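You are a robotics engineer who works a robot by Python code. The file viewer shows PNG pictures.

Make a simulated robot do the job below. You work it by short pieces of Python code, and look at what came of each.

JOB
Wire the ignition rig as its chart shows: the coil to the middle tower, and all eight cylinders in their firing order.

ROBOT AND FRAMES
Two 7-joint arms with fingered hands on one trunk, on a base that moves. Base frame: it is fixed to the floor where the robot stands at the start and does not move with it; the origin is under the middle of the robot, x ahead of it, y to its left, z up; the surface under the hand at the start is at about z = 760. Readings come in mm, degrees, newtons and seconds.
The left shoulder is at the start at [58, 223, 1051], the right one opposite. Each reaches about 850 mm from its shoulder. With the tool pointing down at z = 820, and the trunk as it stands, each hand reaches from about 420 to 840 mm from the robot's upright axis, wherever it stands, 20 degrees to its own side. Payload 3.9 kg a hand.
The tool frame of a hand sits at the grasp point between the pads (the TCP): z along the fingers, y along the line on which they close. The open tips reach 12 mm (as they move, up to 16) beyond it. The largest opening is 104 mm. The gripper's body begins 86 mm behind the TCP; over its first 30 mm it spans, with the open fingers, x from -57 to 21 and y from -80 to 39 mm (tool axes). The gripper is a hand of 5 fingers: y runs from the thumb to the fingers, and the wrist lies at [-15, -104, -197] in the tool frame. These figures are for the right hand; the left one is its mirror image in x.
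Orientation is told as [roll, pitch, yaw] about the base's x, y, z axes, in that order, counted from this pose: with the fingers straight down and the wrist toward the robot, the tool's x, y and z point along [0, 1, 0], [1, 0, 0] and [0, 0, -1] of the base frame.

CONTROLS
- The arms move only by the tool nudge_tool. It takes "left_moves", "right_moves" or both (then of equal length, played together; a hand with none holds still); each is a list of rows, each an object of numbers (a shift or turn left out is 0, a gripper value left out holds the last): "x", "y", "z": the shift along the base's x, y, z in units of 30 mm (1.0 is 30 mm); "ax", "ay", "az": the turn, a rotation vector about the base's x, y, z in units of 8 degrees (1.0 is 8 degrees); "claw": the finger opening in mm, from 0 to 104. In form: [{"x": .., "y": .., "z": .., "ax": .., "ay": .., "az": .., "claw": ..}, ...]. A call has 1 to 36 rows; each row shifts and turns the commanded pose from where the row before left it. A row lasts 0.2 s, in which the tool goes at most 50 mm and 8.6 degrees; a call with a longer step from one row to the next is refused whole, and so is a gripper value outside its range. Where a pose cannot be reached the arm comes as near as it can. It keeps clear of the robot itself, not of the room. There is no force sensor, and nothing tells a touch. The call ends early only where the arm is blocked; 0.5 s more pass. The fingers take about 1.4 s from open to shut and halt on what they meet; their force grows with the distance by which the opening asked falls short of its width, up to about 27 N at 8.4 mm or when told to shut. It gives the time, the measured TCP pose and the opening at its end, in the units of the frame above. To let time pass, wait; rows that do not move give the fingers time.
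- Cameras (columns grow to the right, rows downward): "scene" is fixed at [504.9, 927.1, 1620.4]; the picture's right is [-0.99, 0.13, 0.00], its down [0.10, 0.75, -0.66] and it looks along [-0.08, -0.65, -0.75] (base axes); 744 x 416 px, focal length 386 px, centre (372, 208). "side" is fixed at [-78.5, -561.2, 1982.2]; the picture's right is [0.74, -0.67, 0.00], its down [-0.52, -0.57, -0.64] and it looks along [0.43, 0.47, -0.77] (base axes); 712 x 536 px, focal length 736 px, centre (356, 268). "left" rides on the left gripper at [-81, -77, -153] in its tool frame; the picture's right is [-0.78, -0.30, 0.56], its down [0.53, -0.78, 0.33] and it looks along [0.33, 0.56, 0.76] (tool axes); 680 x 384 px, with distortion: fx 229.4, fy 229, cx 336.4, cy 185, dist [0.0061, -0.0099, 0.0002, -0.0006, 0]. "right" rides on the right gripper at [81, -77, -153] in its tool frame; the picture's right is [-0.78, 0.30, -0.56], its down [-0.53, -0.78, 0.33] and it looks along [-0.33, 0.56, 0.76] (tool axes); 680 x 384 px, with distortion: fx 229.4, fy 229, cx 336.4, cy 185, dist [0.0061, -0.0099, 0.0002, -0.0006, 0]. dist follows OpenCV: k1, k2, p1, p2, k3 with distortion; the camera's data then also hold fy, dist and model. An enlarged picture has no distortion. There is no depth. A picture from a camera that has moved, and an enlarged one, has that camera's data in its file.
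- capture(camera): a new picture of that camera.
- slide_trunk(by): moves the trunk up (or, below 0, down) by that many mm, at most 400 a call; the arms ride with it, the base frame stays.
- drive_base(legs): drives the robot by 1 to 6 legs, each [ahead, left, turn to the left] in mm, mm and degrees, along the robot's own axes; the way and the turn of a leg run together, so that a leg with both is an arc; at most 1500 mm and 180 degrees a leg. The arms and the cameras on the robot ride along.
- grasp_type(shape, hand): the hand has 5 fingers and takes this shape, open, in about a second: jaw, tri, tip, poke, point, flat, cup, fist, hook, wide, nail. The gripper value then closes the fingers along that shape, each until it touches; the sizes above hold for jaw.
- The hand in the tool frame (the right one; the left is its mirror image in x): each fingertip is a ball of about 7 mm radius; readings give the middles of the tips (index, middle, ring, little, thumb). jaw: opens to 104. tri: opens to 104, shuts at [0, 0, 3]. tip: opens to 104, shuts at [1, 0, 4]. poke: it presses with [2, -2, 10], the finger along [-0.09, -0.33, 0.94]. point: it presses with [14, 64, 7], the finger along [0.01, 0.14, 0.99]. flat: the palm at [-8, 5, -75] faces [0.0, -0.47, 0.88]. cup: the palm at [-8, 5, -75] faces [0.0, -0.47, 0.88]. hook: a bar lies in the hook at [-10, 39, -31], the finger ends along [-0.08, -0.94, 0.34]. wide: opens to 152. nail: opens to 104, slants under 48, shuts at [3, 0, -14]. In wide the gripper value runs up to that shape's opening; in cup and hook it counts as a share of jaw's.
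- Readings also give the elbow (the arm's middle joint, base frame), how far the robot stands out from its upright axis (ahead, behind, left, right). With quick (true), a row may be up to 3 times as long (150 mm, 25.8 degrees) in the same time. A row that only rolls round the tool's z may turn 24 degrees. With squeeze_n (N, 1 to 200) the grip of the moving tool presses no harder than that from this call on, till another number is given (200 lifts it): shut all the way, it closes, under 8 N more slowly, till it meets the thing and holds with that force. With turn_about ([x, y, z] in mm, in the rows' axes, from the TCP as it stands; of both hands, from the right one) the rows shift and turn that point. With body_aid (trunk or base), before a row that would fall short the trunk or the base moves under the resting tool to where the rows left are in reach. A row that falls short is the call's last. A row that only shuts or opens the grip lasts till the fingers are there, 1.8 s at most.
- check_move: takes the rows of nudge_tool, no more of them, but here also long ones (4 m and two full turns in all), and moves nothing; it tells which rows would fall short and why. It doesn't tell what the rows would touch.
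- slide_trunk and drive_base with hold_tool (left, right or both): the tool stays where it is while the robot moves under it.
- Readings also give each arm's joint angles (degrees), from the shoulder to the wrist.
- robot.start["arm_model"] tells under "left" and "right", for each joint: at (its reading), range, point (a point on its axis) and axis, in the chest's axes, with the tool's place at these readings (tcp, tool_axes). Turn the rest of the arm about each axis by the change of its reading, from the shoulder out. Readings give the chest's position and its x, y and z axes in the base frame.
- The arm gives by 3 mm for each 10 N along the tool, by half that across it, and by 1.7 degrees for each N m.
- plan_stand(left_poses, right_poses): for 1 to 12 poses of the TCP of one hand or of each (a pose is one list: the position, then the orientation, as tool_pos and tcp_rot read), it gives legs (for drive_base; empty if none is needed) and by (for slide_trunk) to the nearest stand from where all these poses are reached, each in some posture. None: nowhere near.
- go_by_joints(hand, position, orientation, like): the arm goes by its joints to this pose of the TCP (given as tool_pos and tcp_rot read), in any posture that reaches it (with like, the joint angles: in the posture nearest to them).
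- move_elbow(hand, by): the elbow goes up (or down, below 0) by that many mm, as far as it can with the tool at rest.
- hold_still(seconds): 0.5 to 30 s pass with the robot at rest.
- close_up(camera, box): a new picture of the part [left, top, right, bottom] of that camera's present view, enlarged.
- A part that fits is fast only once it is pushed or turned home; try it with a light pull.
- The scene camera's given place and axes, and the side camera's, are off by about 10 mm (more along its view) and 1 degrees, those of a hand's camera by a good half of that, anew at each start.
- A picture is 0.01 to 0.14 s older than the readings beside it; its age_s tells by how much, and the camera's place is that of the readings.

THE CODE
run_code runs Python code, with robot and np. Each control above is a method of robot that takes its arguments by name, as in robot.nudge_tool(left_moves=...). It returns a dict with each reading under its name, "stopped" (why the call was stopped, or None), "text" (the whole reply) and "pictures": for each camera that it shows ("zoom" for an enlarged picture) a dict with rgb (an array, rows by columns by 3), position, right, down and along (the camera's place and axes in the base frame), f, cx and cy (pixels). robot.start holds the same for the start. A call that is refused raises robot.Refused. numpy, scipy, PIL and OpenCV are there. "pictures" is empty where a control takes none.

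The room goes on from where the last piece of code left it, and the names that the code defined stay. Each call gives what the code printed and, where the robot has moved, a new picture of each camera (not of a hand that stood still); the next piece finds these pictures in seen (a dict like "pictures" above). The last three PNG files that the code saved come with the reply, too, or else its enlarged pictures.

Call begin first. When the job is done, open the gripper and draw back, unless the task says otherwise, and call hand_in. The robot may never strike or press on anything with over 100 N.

Request:
begin()

```text
The code runs in /workdir/runs/start0.
time: 0.0
left_tool_pos: [431.8, 260.8, 1121.1]
left_tcp_rot: [0.0, 0.2, 0.0]
left_opening: 103.6
left_shape: jaw
left_fingertips: [[-6.7, 58.0, 3.4], [11.7, 58.3, 4.1], [27.8, 60.4, 0.3], [42.6, 57.2, -19.2], [0.2, -59.3, 1.5]]
left_joint angles: [111.7, 53.9, -47.8, 112.7, 84.3, -115.2, 52.2]
left_elbow: [255.5, 477.4, 1106.6]
right_tool_pos: [415.1, -135.6, 1052.4]
right_tcp_rot: [0.0, 0.1, 0.0]
right_opening: 103.7
right_shape: jaw
right_fingertips: [[5.9, 57.4, 3.1], [-11.3, 59.1, 3.7], [-27.7, 59.2, -0.5], [-43.3, 57.5, -18.2], [-0.8, -58.6, 2.2]]
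right_joint angles: [131.4, 45.5, -82.4, 124.7, 89.2, -95.2, 78.9]
right_elbow: [265.4, -442.6, 1179.6]
trunk travel left (down, up): [-175.0, 216.0]
robot x, y, heading: [-2.4, 2.5, -0.2]
stands out: [508.0, 424.0, 559.0, 509.0]
chest position: [19.3, 0.8, 1056.5]
chest axes: [[0.9858, -0.0001, -0.1679], [0.0, 1.0, -0.0004], [0.1679, 0.0004, 0.9858]]
at 0 s; pictures: scene, right, left, side
```

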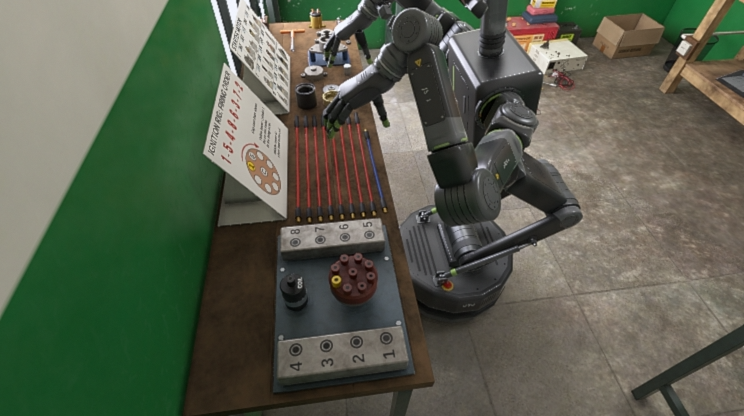

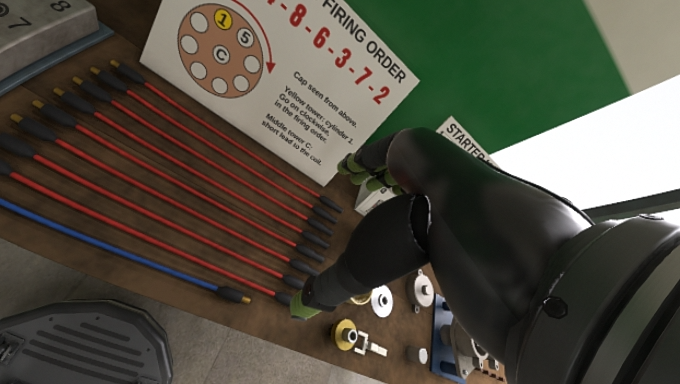

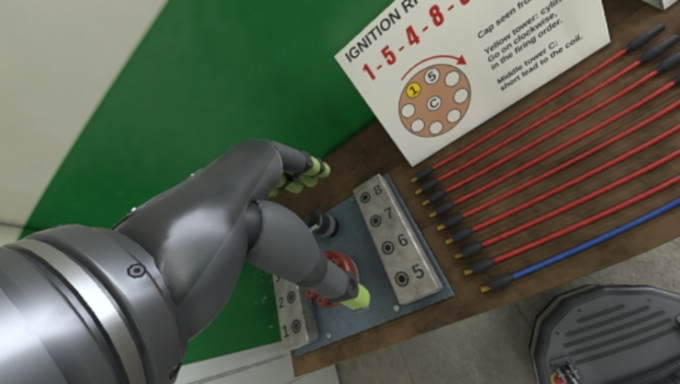

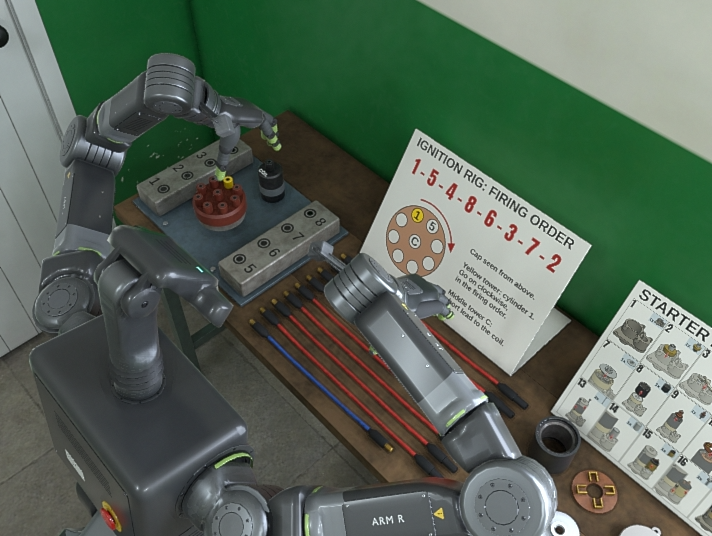

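```python
print(robot.start.keys())
for k,v in robot.start['pictures'].items():
    print(k,{a:b for a,b in v.items() if a!='rgb'})
print(robot.start['arm_model'])
r=robot.close_up(camera='scene',box=[260,210,430,400])
r=robot.close_up(camera='scene',box=[270,100,420,230])
r=robot.close_up(camera='side',box=[120,120,360,310])
```

```text
dict_keys(['stopped', 'text', 'time', 'left_tool_pos', 'left_tcp_rot', 'left_opening', 'left_shape', 'left_fingertips', 'left_joint angles', 'left_elbow', 'right_tool_pos', 'right_tcp_rot', 'right_opening', 'right_shape', 'right_fingertips', 'right_joint angles', 'right_elbow', 'trunk travel left (down, up)', 'robot x, y, heading', 'stands out', 'chest position', 'chest axes', 'pictures', 'arm_model'])
scene {'position': array([ 504.9,  927.1, 1620.4]), 'right': array([-0.9919,  0.1271,  0.    ]), 'down': array([ 0.0957,  0.7467, -0.6583]), 'along': array([-0.0837, -0.6529, -0.7528]), 'f': 386.1, 'cx': 372.0, 'cy': 208.0, 'age_s': 0.064}
right {'position': array([ 339.1,  -54.2, 1204.1]), 'right': array([ 0.2956, -0.7758,  0.5574]), 'down': array([-0.7777, -0.5344, -0.3312]), 'along': array([ 0.5549, -0.3355, -0.7613]), 'f': 229.4, 'cx': 336.4, 'cy': 185.0, 'fy': 229.0, 'dist': array([ 0.0061, -0.0099,  0.0002, -0.0006,  0.    ]), 'model': 'radial', 'age_s': 0.048}
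left {'position': array([ 355.1,  179.5, 1273.3]), 'right': array([-0.2961, -0.7757, -0.5573]), 'down': array([-0.7774,  0.5347, -0.3312]), 'along': array([ 0.5549,  0.3351, -0.7614]), 'f': 229.4, 'cx': 336.4, 'cy': 185.0, 'fy': 229.0, 'dist': array([ 0.0061, -0.0099,  0.0002, -0.0006,  0.    ]), 'model': 'radial', 'age_s': 0.035}
side {'position': array([ -78.5, -561.2, 1982.2]), 'right': array([ 0.7388, -0.6739,  0.    ]), 'down': array([-0.52  , -0.57  , -0.6361]), 'along': array([ 0.4287,  0.47  , -0.7716]), 'f': 736.3, 'cx': 356.0, 'cy': 268.0, 'age_s': 0.099}
{'left': {'at': [111.75, 53.94, -47.79, 112.73, 84.3, -115.2, 52.18], 'range': [[-66.0, 170.0], [-23.0, 147.0], [-147.0, 147.0], [2.0, 144.0], [-164.0, 164.0], [-115.0, 115.0], [-172.0, 172.0]], 'point': [[38.4, 153.1, 0.5], [38.4, 222.6, 0.5], [92.1, 302.0, 22.1], [223.5, 478.7, 89.3], [242.8, 421.0, 167.2], [257.5, 274.1, 310.3], [297.5, 274.1, 272.5]], 'axis': [[0.0001, -1.0, -0.0004], [-0.3719, -0.0004, 0.9283], [-0.5464, -0.8083, -0.2193], [0.7796, -0.3952, -0.4857], [-0.0711, 0.7148, -0.6957], [-0.5417, -0.6133, -0.5747], [-0.7275, -0.0003, 0.6861]], 'slides': [False, False, False, False, False, False, False], 'tcp': [393.6, 259.1, 133.4], 'tool_axes': [[-0.0004, 1.0, 0.0001], [0.9858, 0.0004, 0.1681], [0.1681, 0.0001, -0.9858]]}, 'right': {'at': [131.36, 45.48, -82.44, 124.68, 89.15, -95.23, 78.93], 'range': [[-66.0, 170.0], [-23.0, 147.0], [-147.0, 147.0], [2.0, 144.0], [-164.0, 164.0], [-115.0, 115.0], [-172.0, 172.0]], 'point': [[38.4, -154.0, 0.4], [38.4, -223.5, 0.3], [90.1, -293.6, 45.9], [219.5, -443.2, 163.6], [239.4, -352.5, 197.3], [252.8, -151.6, 238.8], [292.8, -151.5, 201.1]], 'axis': [[0.0001, -1.0, -0.0004], [0.6619, 0.0004, -0.7496], [0.5257, -0.7131, 0.4638], [-0.7265, -0.0926, 0.6809],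 [0.0649, 0.9772, 0.2021], [0.6733, -0.1924, 0.7139], [0.7276, 0.0004, -0.6861]], 'slides': [False, False, False, False, False, False, False], 'tcp': [388.9, -136.5, 62.0], 'tool_axes': [[0.0, 1.0, 0.0005], [0.9858, -0.0001, 0.1682], [0.1682, 0.0005, -0.9858]]}}
at 0 s; pictures: 002_zoom.png, 003_zoom.png, 004_zoom.png
```

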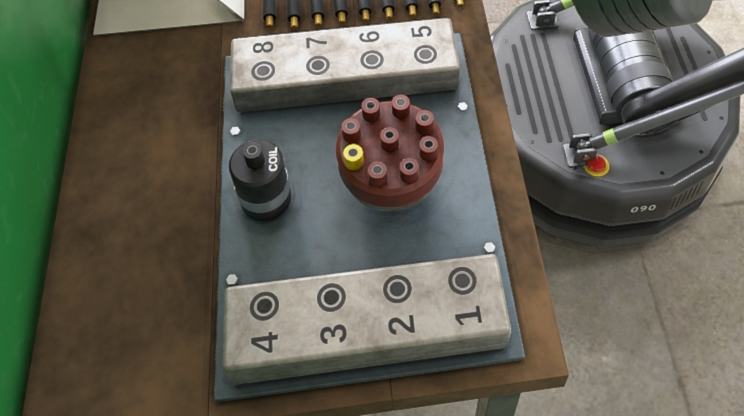

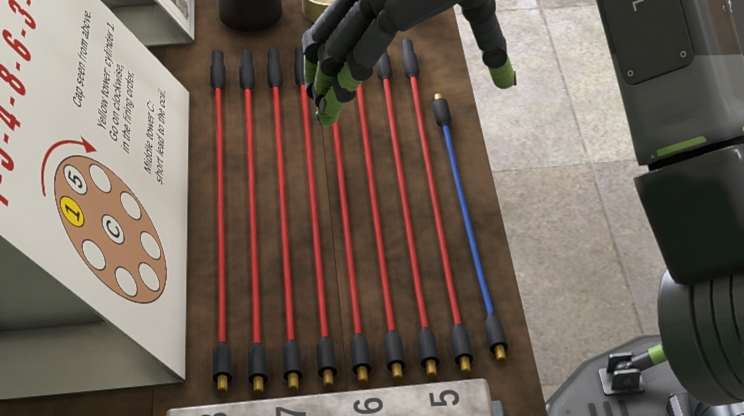

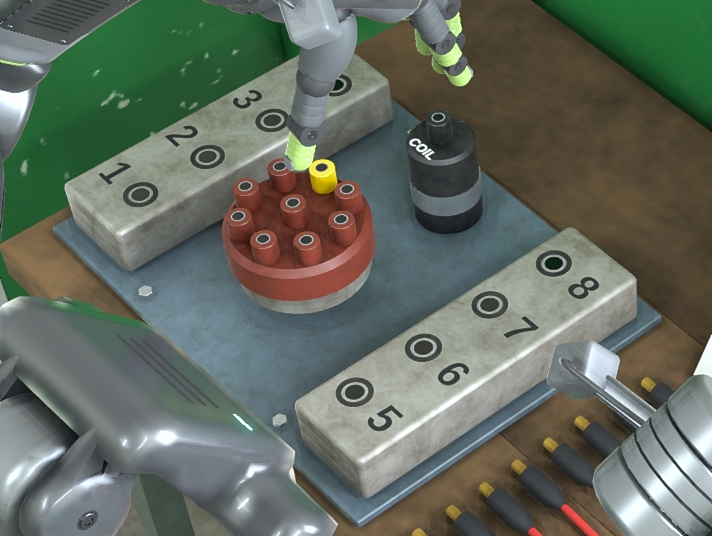

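```python
r=robot.close_up(camera='side',box=[360,120,610,380])
r=robot.close_up(camera='side',box=[350,350,530,490])
r=robot.close_up(camera='side',box=[230,230,370,340])
```

```text
at 0 s; pictures: 005_zoom.png, 006_zoom.png, 007_zoom.png
```

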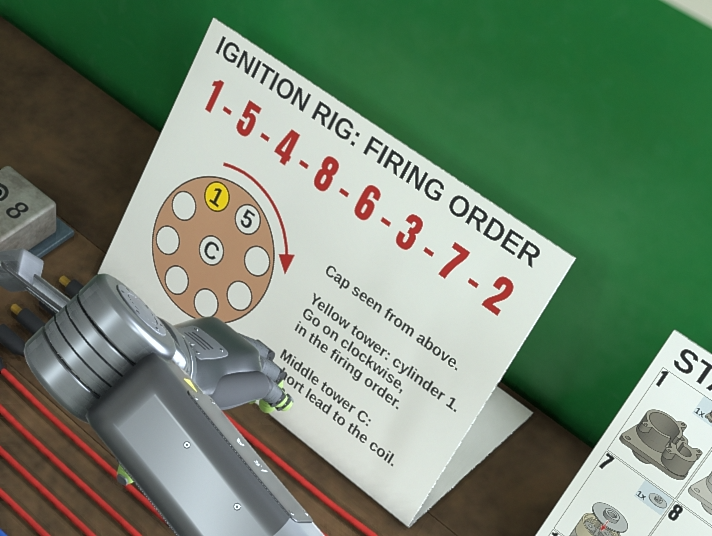

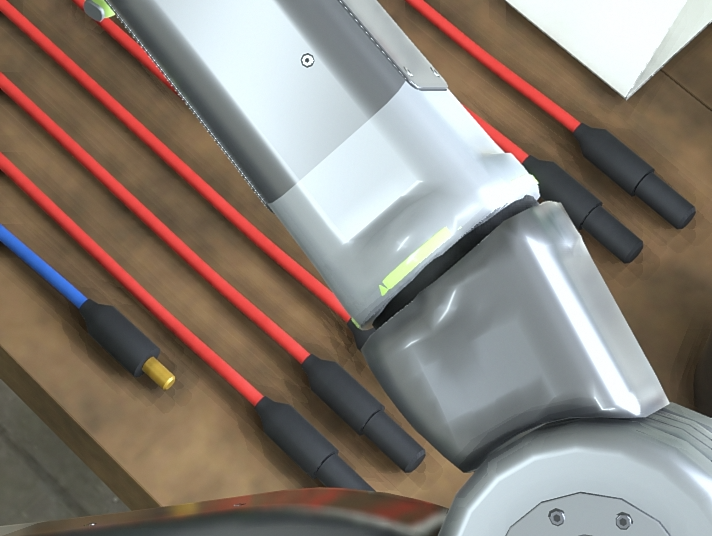

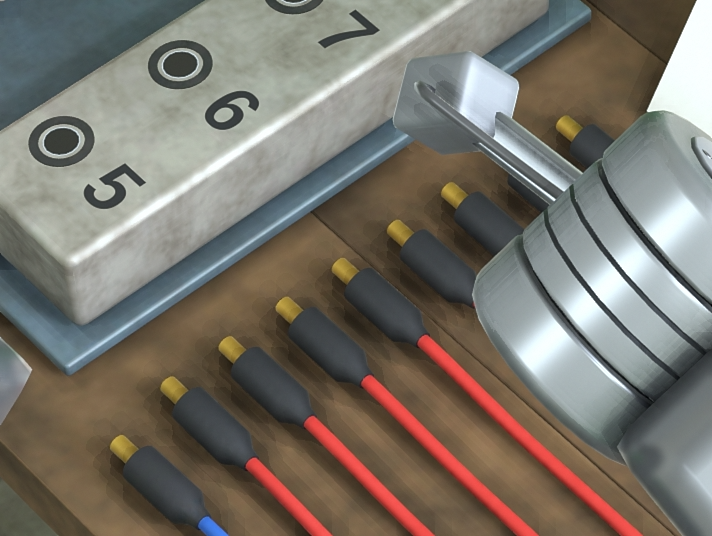

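```python
r=robot.close_up(camera='side',box=[180,150,300,240])
r=robot.close_up(camera='scene',box=[270,245,394,315])
r=robot.close_up(camera='right',box=[190,170,370,330])
```

```text
at 0 s; pictures: 008_zoom.png, 009_zoom.png, 010_zoom.png
```

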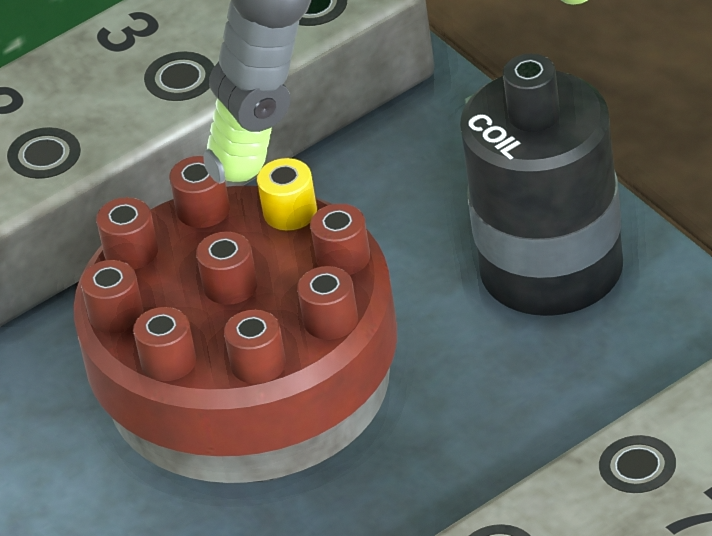

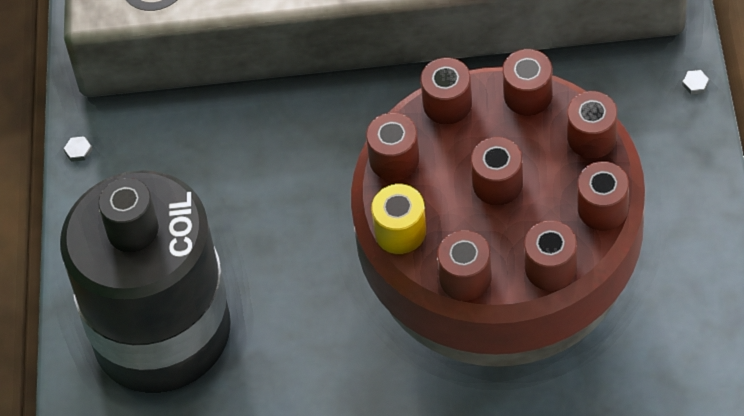

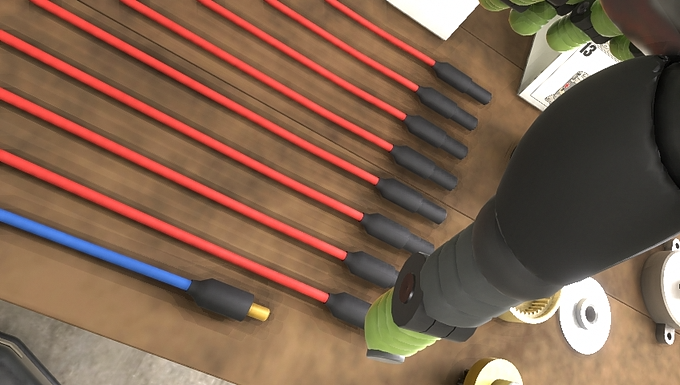

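```python
import cv2, json
from PIL import Image, ImageDraw
from scipy.spatial.transform import Rotation as Rot
from scipy.optimize import least_squares
np.set_printoptions(precision=1,suppress=True,linewidth=170)
def ray(c,u,v):
    if 'dist' in c and c['dist'] is not None:
        K=np.array([[c['f'],0,c['cx']],[0,c.get('fy',c['f']),c['cy']],[0,0,1]])
        x,y=cv2.undistortPoints(np.array([[[u,v]]],float),K,np.array(c['dist']))[0,0]
    else:
        x=(u-c['cx'])/c['f'];y=(v-c['cy'])/c['f']
    d=c['right']*x+c['down']*y+c['along']
    return np.array(c['position'],float),d/np.linalg.norm(d)
def proj(c,p):
    d=np.asarray(p,float)-c['position']
    x=d@c['right']/(d@c['along']);y=d@c['down']/(d@c['along'])
    if 'dist' in c and c['dist'] is not None:
        k1,k2,p1,p2,k3=c['dist'];r2=x*x+y*y;k=1+k1*r2+k2*r2*r2+k3*r2**3
        x,y=x*k+2*p1*x*y+p2*(r2+2*x*x),y*k+p1*(r2+2*y*y)+2*p2*x*y
        return np.array([c['cx']+c['f']*x,c['cy']+c['fy']*y])
    return np.array([c['cx']+c['f']*x,c['cy']+c['f']*y])
def onz(c,u,v,z):
    o,d=ray(c,u,v);return o+d*(z-o[2])/d[2]
def tri(*obs):
    A=np.zeros((3,3));b=np.zeros(3);R=[]
    for c,u,v in obs:
        o,d=ray(c,u,v);M=np.eye(3)-np.outer(d,d);A+=M;b+=M@o;R.append((M,o))
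    p=np.linalg.solve(A,b)
    return p,[round(float(np.linalg.norm(M@(p-o))),1) for M,o in R]
def zoom(cam,box):
    return robot.close_up(camera=cam,box=[int(round(b)) for b in box])['pictures']['zoom']
z2=zoom('scene',[260,210,430,400]); z4=zoom('side',[120,120,360,310])
z3=zoom('scene',[270,100,420,230])
z8=zoom('side',[180,150,300,240]); z9=zoom('scene',[270,245,394,315])
z6=zoom('side',[350,350,530,490]); z7=zoom('side',[230,230,370,340])
print({a:b for a,b in z2.items() if a!='rgb'})
W={1:((462,280),(140,194)),2:((397,288),(207,156)),3:((331,297),(273,120)),5:((425,54),(354,391)),6:((371,59),(423,347)),7:((317,65),(489,304)),8:((263,70),(553,262))}
for k,(a,b) in W.items(): print('well',k,*tri((z2,*a),(z4,*b)))
T={'Y':((398,206),(283,175)),'t5':((391,133),(337,220)),'t4':((445,77),(324,284)),'t8':((526,68),(251,327)),'t6':((591,110),(161,324)),'t3':((603,182),(107,277)),'t7':((550,242),(123,214)),'t2':((463,252),(196,173)),'C':((496,158),(223,248)),'coil':((124,198),(528,68))}
for k,(a,b) in T.items(): print(k,*tri((z9,*a),(z8,*b)))
print('blue tip',tri((z3,500,356),(z7,118,443)),tri((z3,437,96),(z6,169,383)))
print('red1 tip',tri((z3,466,368),(z7,168,384)))
print('red8 tip',tri((z3,223,386),(z7,563,123)),tri((z3,217,52),(z6,686,218)))
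```

```text
{'position': array([ 504.9,  927.1, 1620.4]), 'right': array([-1. ,  0.1,  0. ]), 'down': array([ 0.1,  0.7, -0.7]), 'along': array([-0.1, -0.7, -0.8]), 'f': 845.3, 'cx': 431.1, 'cy': -4.4, 'age_s': 0.064}
well 1 [418.5 605.7 818.3] [15.1, 15.1]
well 2 [482.3 606.2 819.8] [14.9, 14.9]
well 3 [546.5 606.8 819.8] [14.2, 14.2]
well 5 [421.4 327.3 817.2] [14.2, 14.2]
well 6 [485.5 327.6 818. ] [14.4, 14.4]
well 7 [549.3 328.9 818.5] [14.1, 14.1]
well 8 [612.5 329.4 820.2] [13.4, 13.4]
Y [514.  483.9 873.6] [13.6, 13.6]
t5 [514.6 451.9 873.5] [13.5, 13.5]
t4 [492.  428.8 873. ] [13.7, 13.7]
t8 [460.2 428.4 872.9] [13.9, 13.9]
t6 [437.3 450.6 872.9] [14.0, 14.0]
t3 [436.6 482.8 872.9] [14.1, 14.1]
t7 [459.3 505.7 873.2] [14.0, 14.0]
t2 [491.4 505.9 873.3] [13.9, 13.9]
C [475.8 467.5 873.1] [13.7, 13.7]
coil [614.9 469.  875.5] [13.2, 13.2]
blue tip (array([360.6, 213.6, 770.5]), [15.1, 15.1]) (array([ 374.4, -175.3,  766.3]), [13.6, 13.6])
red1 tip (array([393.8, 224. , 770.8]), [14.4, 14.4])
red8 tip (array([610.5, 220.6, 773.5]), [13.6, 13.6]) (array([ 617.5, -281.7,  769.9]), [12.8, 12.8])
at 0 s; pictures: 015_zoom.png, 016_zoom.png, 017_zoom.png
```

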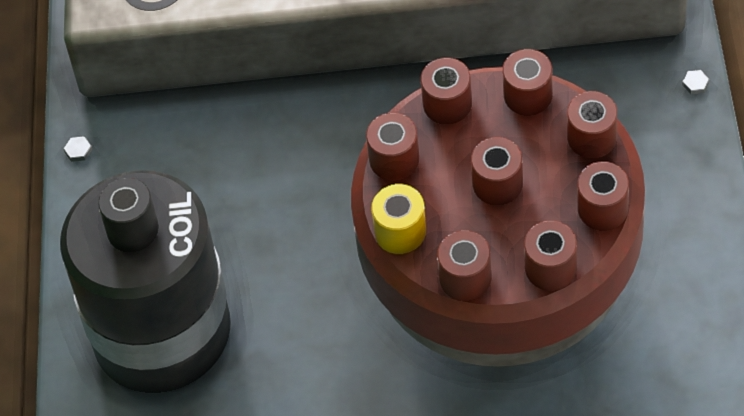

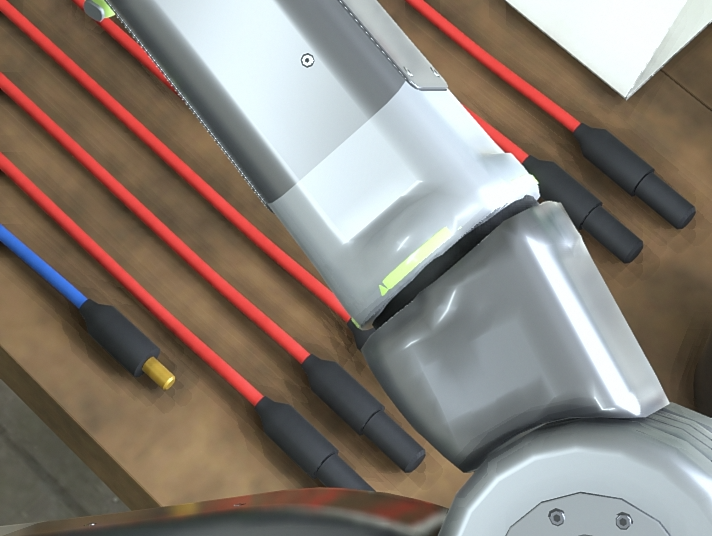

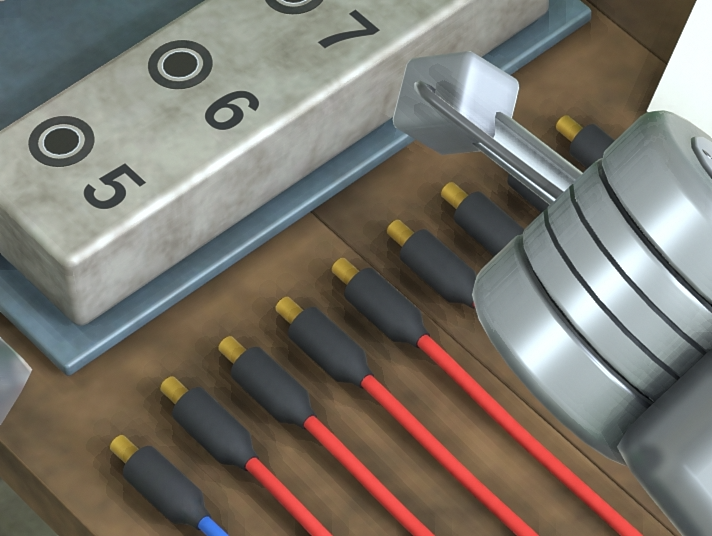

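```python
import time
for sh in ['tri','nail','tip']:
    r=robot.grasp_type(shape=sh,hand='right')
    print(sh,r['right_opening'],r['right_fingertips'])
    for op in [40,19]:
        r=robot.nudge_tool(right_moves=[{'claw':op}])
        print(sh,op,r['right_opening'],r['right_fingertips'],r['time'])
    z=zoom('right',[230,100,480,340])
    Image.fromarray(z['rgb']).save(f'shape_{sh}.png')
print(r['text'])
```

```text
tri 102.0 [[9.4, 58.2, 2.7], [-8.8, 59.1, 4.3], [-25.7, -7.8, -49.9], [-36.8, -8.1, -55.6], [-0.8, -58.6, 2.2]]
tri 40 39.6 [[9.4, 26.4, 3.4], [-9.1, 27.9, 3.4], [-24.5, -7.2, -55.1], [-36.4, -8.1, -62.4], [1.0, -28.1, 2.8]] 3.4
tri 19 19.7 [[8.5, 15.3, 4.2], [-8.0, 15.9, 3.0], [-25.3, -6.7, -55.6], [-35.9, -8.6, -61.4], [-0.1, -15.2, 1.9]] 4.7
nail 94.1 [[1.1, 58.1, 2.6], [-9.1, -3.2, -42.3], [-25.1, -7.4, -54.8], [-35.9, -8.6, -61.4], [0.1, -58.3, 2.9]]
nail 40 40.8 [[0.3, 26.8, -14.3], [-9.3, -4.4, -47.3], [-24.8, -7.4, -55.5], [-35.9, -8.6, -61.4], [2.0, -27.3, -14.4]] 7.2
nail 19 19.5 [[3.5, 16.6, -14.1], [-9.3, -4.4, -47.3], [-25.2, -6.9, -55.0], [-36.6, -8.0, -62.0], [1.8, -18.2, -14.7]] 8.8
tip 97.3 [[-0.1, 56.9, 3.6], [-9.3, -4.4, -47.3], [-25.2, -6.9, -55.0], [-36.6, -8.0, -62.0], [1.4, -56.6, 1.6]]
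tip 40 36.3 [[0.0, 24.4, 3.3], [-8.7, -4.7, -47.8], [-25.2, -6.9, -55.0], [-36.2, -8.0, -61.8], [-0.5, -26.1, 2.9]] 11.4
tip 19 19.1 [[0.7, 17.0, 4.0], [-9.5, -4.7, -47.0], [-24.9, -6.9, -56.0], [-36.2, -8.0, -61.8], [-0.1, -16.4, 3.4]] 12.7
time: 12.7
left_tool_pos: [431.8, 260.5, 1120.9]
left_tcp_rot: [-0.1, 0.2, 0.0]
left_opening: 103.6
left_shape: jaw
left_fingertips: [[-6.7, 58.0, 3.4], [11.7, 58.3, 4.1], [27.8, 60.4, 0.3], [42.6, 57.2, -19.2], [0.2, -59.3, 1.5]]
left_joint angles: [111.7, 53.9, -47.8, 112.7, 84.3, -115.2, 52.2]
left_elbow: [255.5, 477.4, 1106.6]
right_tool_pos: [412.9, -135.9, 1052.4]
right_tcp_rot: [0.0, 0.1, 0.0]
right_opening: 19.1
right_shape: tip
right_fingertips: [[0.7, 17.0, 4.0], [-9.5, -4.7, -47.0], [-24.9, -6.9, -56.0], [-36.2, -8.0, -61.8], [-0.1, -16.4, 3.4]]
right_joint angles: [131.5, 45.5, -82.3, 124.7, 89.4, -95.4, 78.9]
right_elbow: [263.5, -442.2, 1181.5]
right joints allow a turn about the tool's z of: [130.0, -220.0]
trunk travel left (down, up): [-175.0, 216.0]
robot x, y, heading: [-2.4, 2.5, -0.2]
stands out: [508.0, 424.0, 559.0, 509.0]
chest position: [19.3, 0.8, 1056.5]
chest axes: [[0.9858, -0.0001, -0.1679], [0.0, 1.0, -0.0004], [0.1679, 0.0004, 0.9858]]
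at 13 s; pictures: scene, right, side, shape_tri.png, shape_nail.png, shape_tip.png
```

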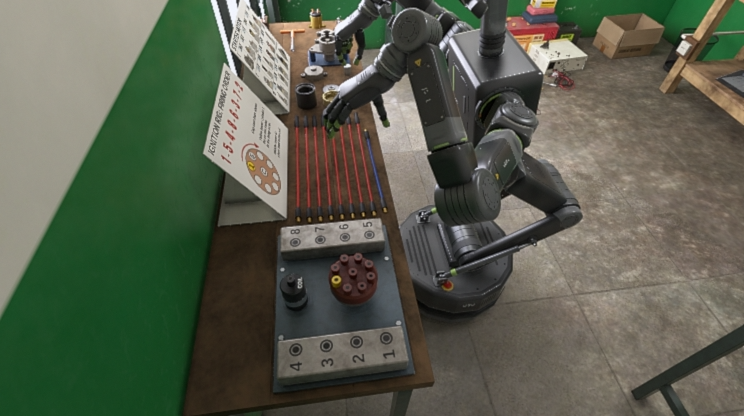

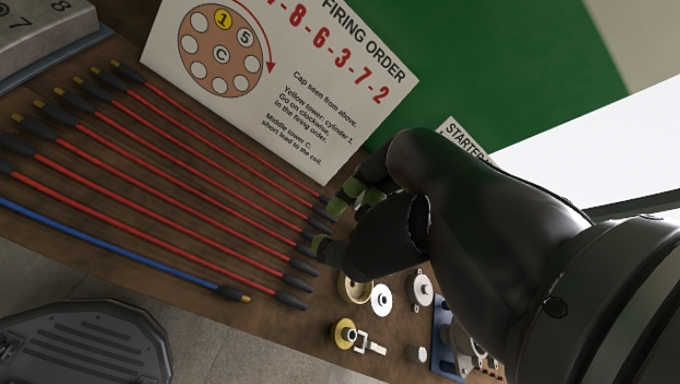

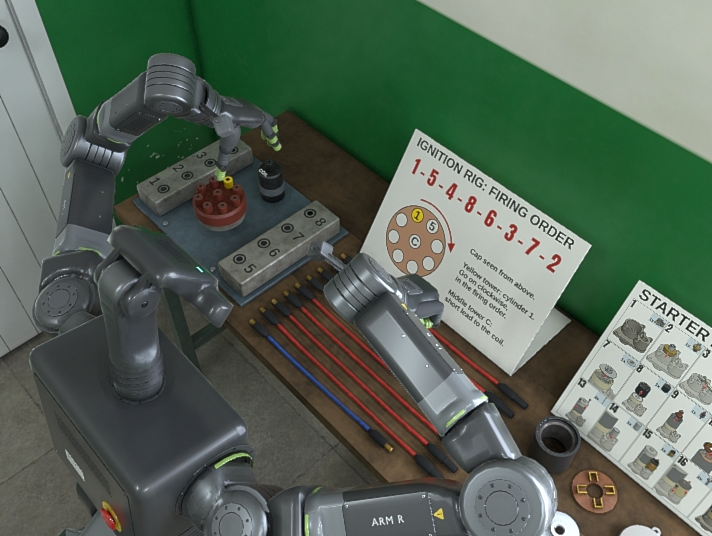

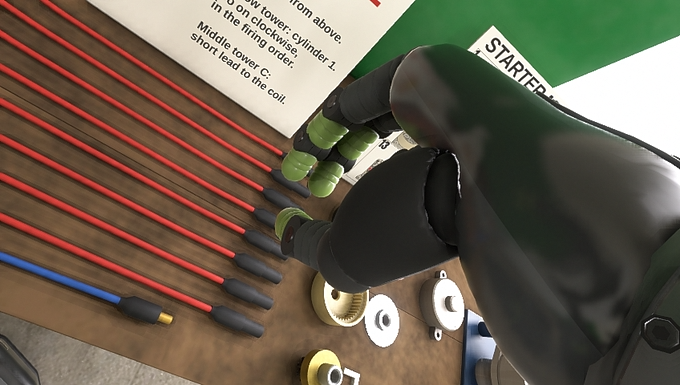

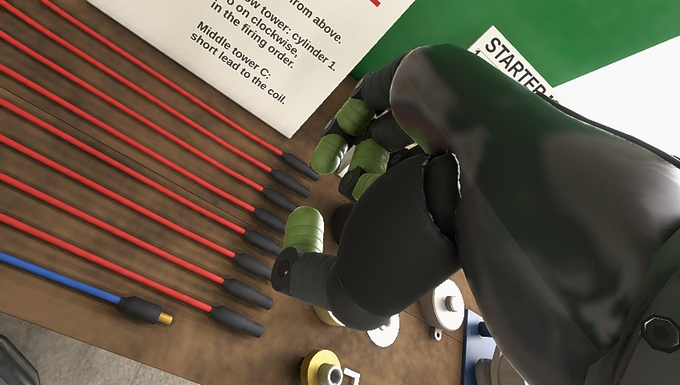

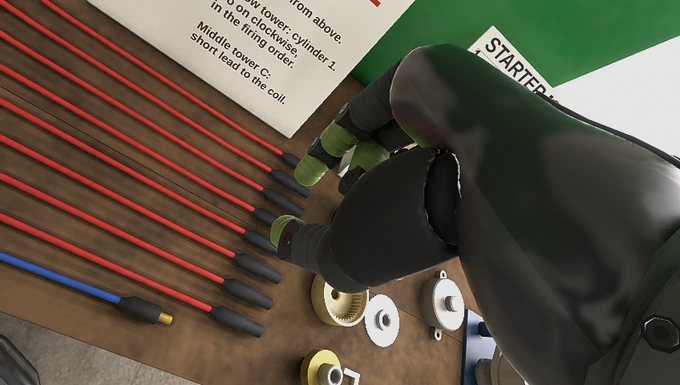

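```python
R0=np.array([[0,1,0],[1,0,0],[0,0,-1]],float)
def rpy2R(a): return Rot.from_euler('xyz',a,degrees=True).as_matrix()@R0
def R2rpy(R): return Rot.from_matrix(R@R0.T).as_euler('xyz',degrees=True)
def rv(v): return Rot.from_rotvec(np.radians(np.asarray(v,float))).as_matrix()
def rvec(R): return np.degrees(Rot.from_matrix(R).as_rotvec())
ST={'r':r}
def upd(r):
    ST['r']=r
    if r.get('stopped'): print('STOPPED:',r['stopped'])
    return r
def pose(h):
    r=ST['r'];return np.array(r[h+'_tool_pos'],float),rpy2R(r[h+'_tcp_rot'])
def row(dp=(0,0,0),dr=(0,0,0),claw=None):
    d={'x':dp[0]/30,'y':dp[1]/30,'z':dp[2]/30,'ax':dr[0]/8,'ay':dr[1]/8,'az':dr[2]/8}
    d={k:float(v) for k,v in d.items()}
    if claw is not None:d['claw']=float(claw)
    return d
for i in range(4):
    r=upd(robot.nudge_tool(right_moves=[row()]))
    print(r['right_tool_pos'],r['right_tcp_rot'],r['left_tool_pos'],r['left_tcp_rot'],r['robot x, y, heading'],r['chest position'],r['time'])
for i in range(4):
    r=upd(robot.nudge_tool(right_moves=[row((0,0,5*(-1)**i))]))
    print(r['right_tool_pos'],r['right_tcp_rot'],r['left_tool_pos'],r['left_tcp_rot'],r['robot x, y, heading'],r['chest position'],r['time'])
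print(r['pictures'].keys())
c=robot.capture(camera='right');print(c.keys(),c['text'])
print(robot.check_move(right_moves=[row((0,0,-100))])['text'])
r=upd(robot.grasp_type(shape='tip',hand='left'))
r=upd(robot.nudge_tool(left_moves=[row(claw=19)]))
```

```text
[412.9, -135.9, 1052.4] [0.0, 0.1, 0.0] [431.8, 260.5, 1120.9] [-0.1, 0.2, 0.0] [-2.4, 2.5, -0.2] [19.3, 0.8, 1056.5] 13.0
[412.9, -135.9, 1052.4] [0.0, 0.1, 0.0] [431.8, 260.5, 1120.9] [-0.1, 0.2, 0.0] [-2.4, 2.5, -0.2] [19.3, 0.8, 1056.5] 13.3
[412.9, -135.9, 1052.4] [0.0, 0.1, 0.0] [431.8, 260.5, 1120.9] [-0.1, 0.2, 0.0] [-2.4, 2.5, -0.2] [19.3, 0.8, 1056.5] 13.6
[412.9, -135.9, 1052.4] [0.0, 0.1, 0.0] [431.8, 260.5, 1120.9] [-0.1, 0.2, 0.0] [-2.4, 2.5, -0.2] [19.3, 0.8, 1056.5] 13.9
[413.0, -135.6, 1058.4] [0.0, 0.1, 0.0] [431.7, 260.5, 1121.0] [-0.1, 0.2, 0.0] [-2.4, 2.5, -0.2] [19.2, 0.8, 1056.6] 14.5
[413.8, -136.7, 1052.9] [-0.1, 0.1, 0.0] [431.9, 260.4, 1120.9] [-0.1, 0.2, 0.0] [-2.4, 2.5, -0.2] [19.4, 0.7, 1056.5] 15.1
[413.6, -136.4, 1057.6] [0.0, 0.1, 0.0] [431.8, 260.5, 1120.9] [-0.1, 0.2, 0.0] [-2.4, 2.5, -0.2] [19.2, 0.8, 1056.6] 15.7
[413.4, -136.6, 1052.1] [-0.1, 0.2, 0.0] [431.9, 260.4, 1120.9] [-0.1, 0.2, 0.0] [-2.4, 2.5, -0.2] [19.3, 0.7, 1056.5] 16.3
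dict_keys([])
dict_keys(['stopped', 'text', 'taken', 'pictures']) taken
every row is in reach
right fingertips at the last pose, as now bent (base frame): [[430.0, -135.0, 948.0], [410.0, -145.0, 999.0], [407.0, -161.0, 1008.0], [406.0, -172.0, 1014.0], [397.0, -136.0, 949.0]]
at 20 s; pictures: scene, left, side
```

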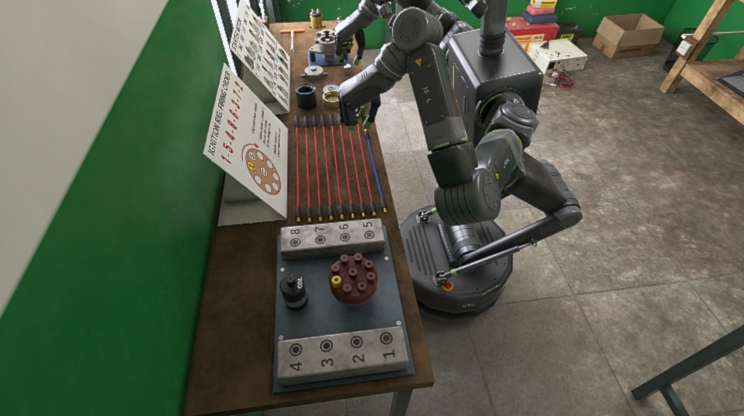

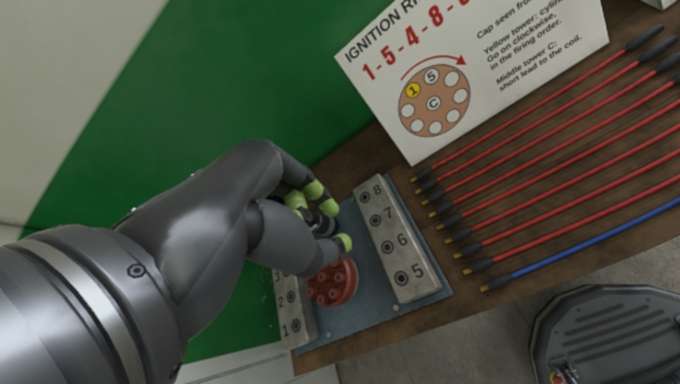

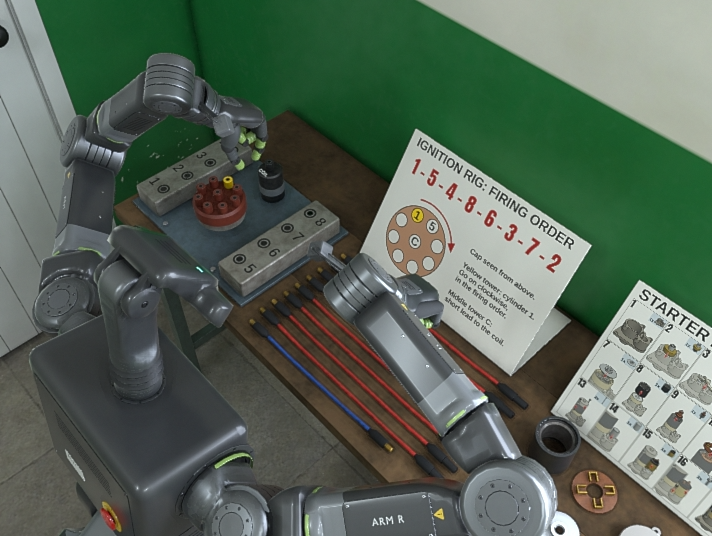

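```python
sc=robot.start['pictures']['scene']; sd=robot.start['pictures']['side']
print('frame foot',onz(sc,634,394,0),onz(sc,744,335,0))
print('table corner',onz(sc,433,383,760),onz(sc,392,200,760),onz(sc,186,410,760))
for p in [(460,315),(513,262),(405,250)]: print('base',onz(sc,*p,60))
print('wall side cam',onz(sd,0,358,0),onz(sd,60,325,0),onz(sd,200,385,0))
AM=robot.start['arm_model']
def fk_chest(h,q,full=False):
    m=AM[h];R=np.eye(3);t=np.zeros(3);pts=[];axs=[]
    for i in range(7):
        a=np.array(m['axis'][i]);a=a/np.linalg.norm(a);p=np.array(m['point'][i])
        pts.append(R@p+t);axs.append(R@a)
        Ri=Rot.from_rotvec(a*np.radians(q[i]-m['at'][i])).as_matrix()
        t=R@(p-Ri@p)+t;R=R@Ri
    P=R@np.array(m['tcp'])+t;Rt=R@np.array(m['tool_axes']).T
    return (P,Rt,np.array(pts),np.array(axs)) if full else (P,Rt)
def chest():
    r=ST['r'];return np.array(r['chest position'],float),np.array(r['chest axes'],float).T
def fk(h,q,ch=None):
    cp,cR=ch or chest();P,R,pts,axs=fk_chest(h,q,True);return cp+cR@P,cR@R,cp+pts@cR.T,axs@cR.T
for h in ['left','right']:
    P,R,pts,axs=fk(h,ST['r'][h+'_joint angles']);print(h,P,R2rpy(R));print(pts);print('in tool',(pts-P)@R, R.T@axs[6])
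z=zoom('side',[0,0,300,420])
z=zoom('scene',[390,180,600,340])
```

```text
frame foot [-571.4  613.7    0. ] [-1180.   451.     0.]
table corner [343.6 686.1 760. ] [345.4 156.8 760. ] [853.2 673.4 760. ]
base [ 32.3 231.4  60. ]
base [-294.    -0.1   60. ]
base [ 205.7 -134.4   60. ]
wall side cam [ -60.  1133.5    0. ] [ 142.3 1121.4    0. ] [352.  624.9   0. ]
left [ 428.4  258.8 1122.8] [-0.  0. -0.]
[[  57.1  153.8 1050.6]
 [  57.1  223.3 1050.6]
 [ 113.9  302.6 1063. ]
 [ 255.   478.9 1107.6]
 [ 286.6  421.1 1181.3]
 [ 324.   274.1 1320. ]
 [ 357.   274.  1276. ]]
in tool [[-105.2 -371.2   72.3]
 [ -35.7 -371.2   72.3]
 [  43.6 -314.5   59.8]
 [ 220.  -173.5   15.1]
 [ 162.2 -141.9  -58.6]
 [  15.1 -104.4 -197.3]
 [  15.1  -71.3 -153.3]] [ 0.  -0.6 -0.8]
right [ 411.6 -136.2 1053.8] [-0.  0.  0.]
[[  57.1 -153.3 1050.6]
 [  57.1 -222.8 1050.5]
 [ 115.7 -292.9 1086.8]
 [ 263.  -442.6 1181.1]
 [ 287.9 -351.9 1211.4]
 [ 307.4 -151.1 1251. ]
 [ 340.4 -151.  1207.1]]
in tool [[ -17.1 -354.5    3.4]
 [ -86.6 -354.5    3.5]
 [-156.7 -295.9  -32.7]
 [-306.4 -148.7 -127.1]
 [-215.8 -123.9 -157.5]
 [ -15.  -104.4 -197.2]
 [ -14.9  -71.3 -153.3]] [0.  0.6 0.8]
at 20 s; pictures: 044_zoom.png, 045_zoom.png
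```

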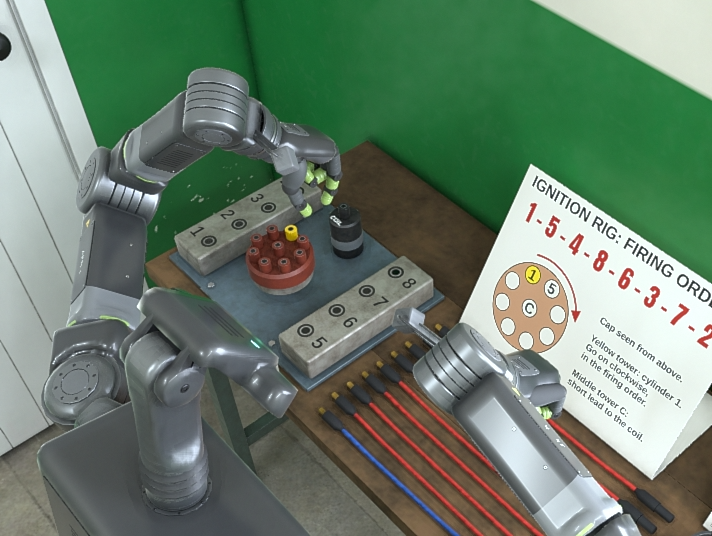

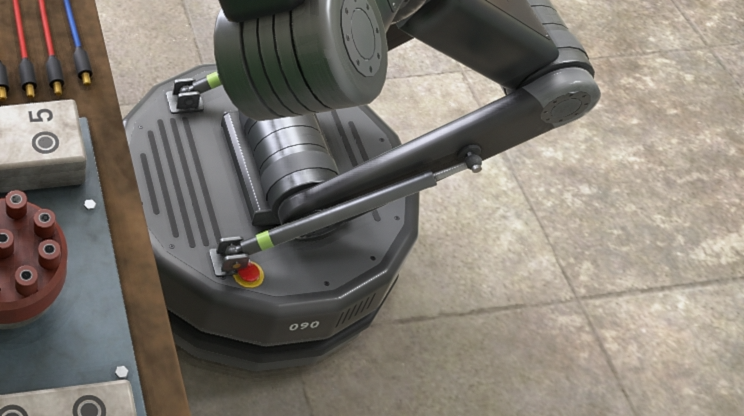

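```python
CMD={}
def rows_between(P0,Ra,P1,Rb,step=30,astep=7,n=None):
    dp=np.asarray(P1,float)-P0;dr=rvec(Rb@Ra.T)
    if n is None: n=max(1,int(np.ceil(max(np.linalg.norm(dp)/step,np.linalg.norm(dr)/astep))))
    return [row(dp/n,dr/n) for i in range(n)]
def path_rows(h,wps,step=30,astep=7,start=None):
    P,R=start or pose(h);rows=[]
    for P1,R1 in wps:
        P1=P if P1 is None else np.asarray(P1,float);R1=R if R1 is None else R1
        rows+=rows_between(P,R,P1,R1,step,astep);P,R=P1,R1
    return rows,P,R
def check(h,wps,start=None):
    rows,_,_=path_rows(h,wps,step=200,astep=60,start=start)
    t=robot.check_move(**{h+'_moves':rows})['text']
    return t.startswith('every row is in reach'),t
def go(h,wps,step=30,astep=7,chk=True,verbose=True,**kw):
    rows,P,R=path_rows(h,wps,step,astep)
    if chk:
        ok,t=check(h,wps)
        if not ok:
            print('NOT OK',t);raise RuntimeError('unreachable')
    for i in range(0,len(rows),36):
        r=upd(robot.nudge_tool(**{h+'_moves':rows[i:i+36]},**kw))
        if r.get('stopped'): raise RuntimeError('stopped '+r['text'][:400])
    p,Rm=pose(h)
    if verbose: print(h,'at',p,R2rpy(Rm),'err',p-P,rvec(Rm@R.T),'q',r[h+'_joint angles'],'elb',r[h+'_elbow'])
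    return r
def claw(h,v,**kw):
    r=upd(robot.nudge_tool(**{h+'_moves':[row(claw=v)]},**kw));return r[h+'_opening']
def cap(cam):
    return robot.capture(camera=cam)['pictures'][cam]
go('left',[([430,400,1060],rpy2R([0,0,20]))])
```

```text
left at [ 430.9  399.1 1058.5] [ 0.3  0.  20.1] err [ 0.9 -0.9 -1.5] [0.3 0.1 0.1] q [108.5, 77.3, -59.3, 115.6, 77.2, -104.3, 50.8] elb [140.8, 538.4, 1078.0]
at 23 s; pictures: scene, left, side
```

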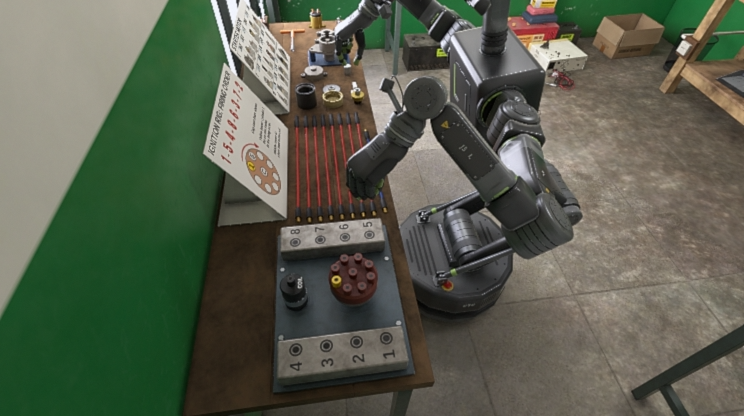

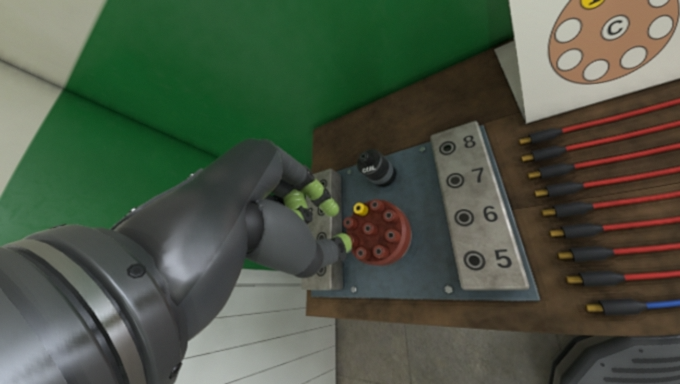

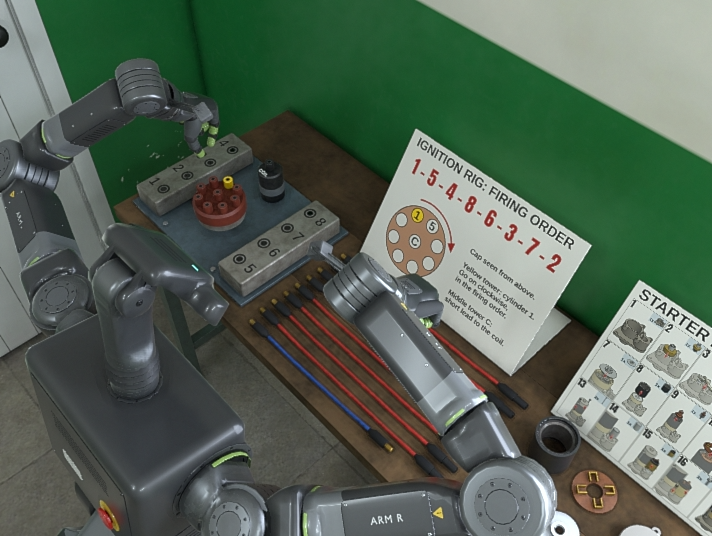

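```python
from scipy import ndimage as ndi
FEAT={'w1':[418.5,605.7,818.5],'w2':[482.3,606.2,818.5],'w3':[546.5,606.8,818.5],'w4':[610.5,607.3,818.5],
'w5':[421.4,327.3,818.5],'w6':[485.5,327.6,818.5],'w7':[549.3,328.9,818.5],'w8':[612.5,329.4,818.5],
't1':[514,483.9,873],'t5':[514.6,451.9,873],'t4':[492,428.8,873],'t8':[460.2,428.4,873],'t6':[437.3,450.6,873],'t3':[436.6,482.8,873],'t7':[459.3,505.7,873],'t2':[491.4,505.9,873],'tC':[475.8,467.5,873],'coil':[614.9,469,875.5]}
FEAT={k:np.array(v,float) for k,v in FEAT.items()}
SIZE={'scene':(744,416),'side':(712,536),'left':(680,384),'right':(680,384)}
def projN(c,P):
    d=np.asarray(P,float)-c['position'];w=d@c['along']
    x=d@c['right']/w;y=d@c['down']/w
    if c.get('dist') is not None:
        k1,k2,p1,p2,k3=c['dist'];r2=x*x+y*y;k=1+k1*r2+k2*r2*r2+k3*r2**3
        x,y=x*k+2*p1*x*y+p2*(r2+2*x*x),y*k+p1*(r2+2*y*y)+2*p2*x*y
        return np.stack([c['cx']+c['f']*x,c['cy']+c['fy']*y],-1)
    return np.stack([c['cx']+c['f']*x,c['cy']+c['f']*y],-1)
def rectify(c,cen,half,res=0.25):
    g=np.arange(-half,half+1e-6,res);X,Y=np.meshgrid(g,g,indexing='ij')
    P=np.stack([cen[0]+X,cen[1]+Y,np.full_like(X,cen[2])],-1)
    uv=projN(c,P).astype(np.float32)-0.5
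    return cv2.remap(np.ascontiguousarray(c['rgb']),uv[...,0],uv[...,1],cv2.INTER_LINEAR),g
def zoom_pts(cam,c,pts,margin=4):
    uv=projN(c,np.array(pts));W_,H_=SIZE[cam]
    l,t=uv.min(0)-margin;r_,b=uv.max(0)+margin
    cx,cy=(l+r_)/2,(t+b)/2;w=max(r_-l,(b-t)*W_/H_,W_/8);hh=w*H_/W_
    l=np.clip(cx-w/2,0,max(0,W_-w));t=np.clip(cy-hh/2,0,max(0,H_-hh))
    return zoom(cam,[l,t,min(W_,l+w),min(H_,t+hh)])
def box3(p,r): return [np.array(p)+np.array([a,b,c_])*r for a in(-1,1) for b in(-1,1) for c_ in(-1,1)]
cl=cap('left')
ims=[]
for cam,c in [('left',cl),('scene',sc),('side',sd)]:
    z=zoom_pts(cam,c,[FEAT['tC']+[a,b,0] for a in(-65,65) for b in (-65,65)])
    im,g=rectify(z,FEAT['tC'],70,0.4)
    z=zoom_pts(cam,c,[FEAT['w6']+[a,b,0] for a in(-35,35) for b in (-35,35)])
    im2,g=rectify(z,FEAT['w6'],35,0.2)
    ims.append(np.vstack([im,im2]))
Image.fromarray(np.hstack(ims)).save('a.png')
```

```text
at 23 s; pictures: a.png
```

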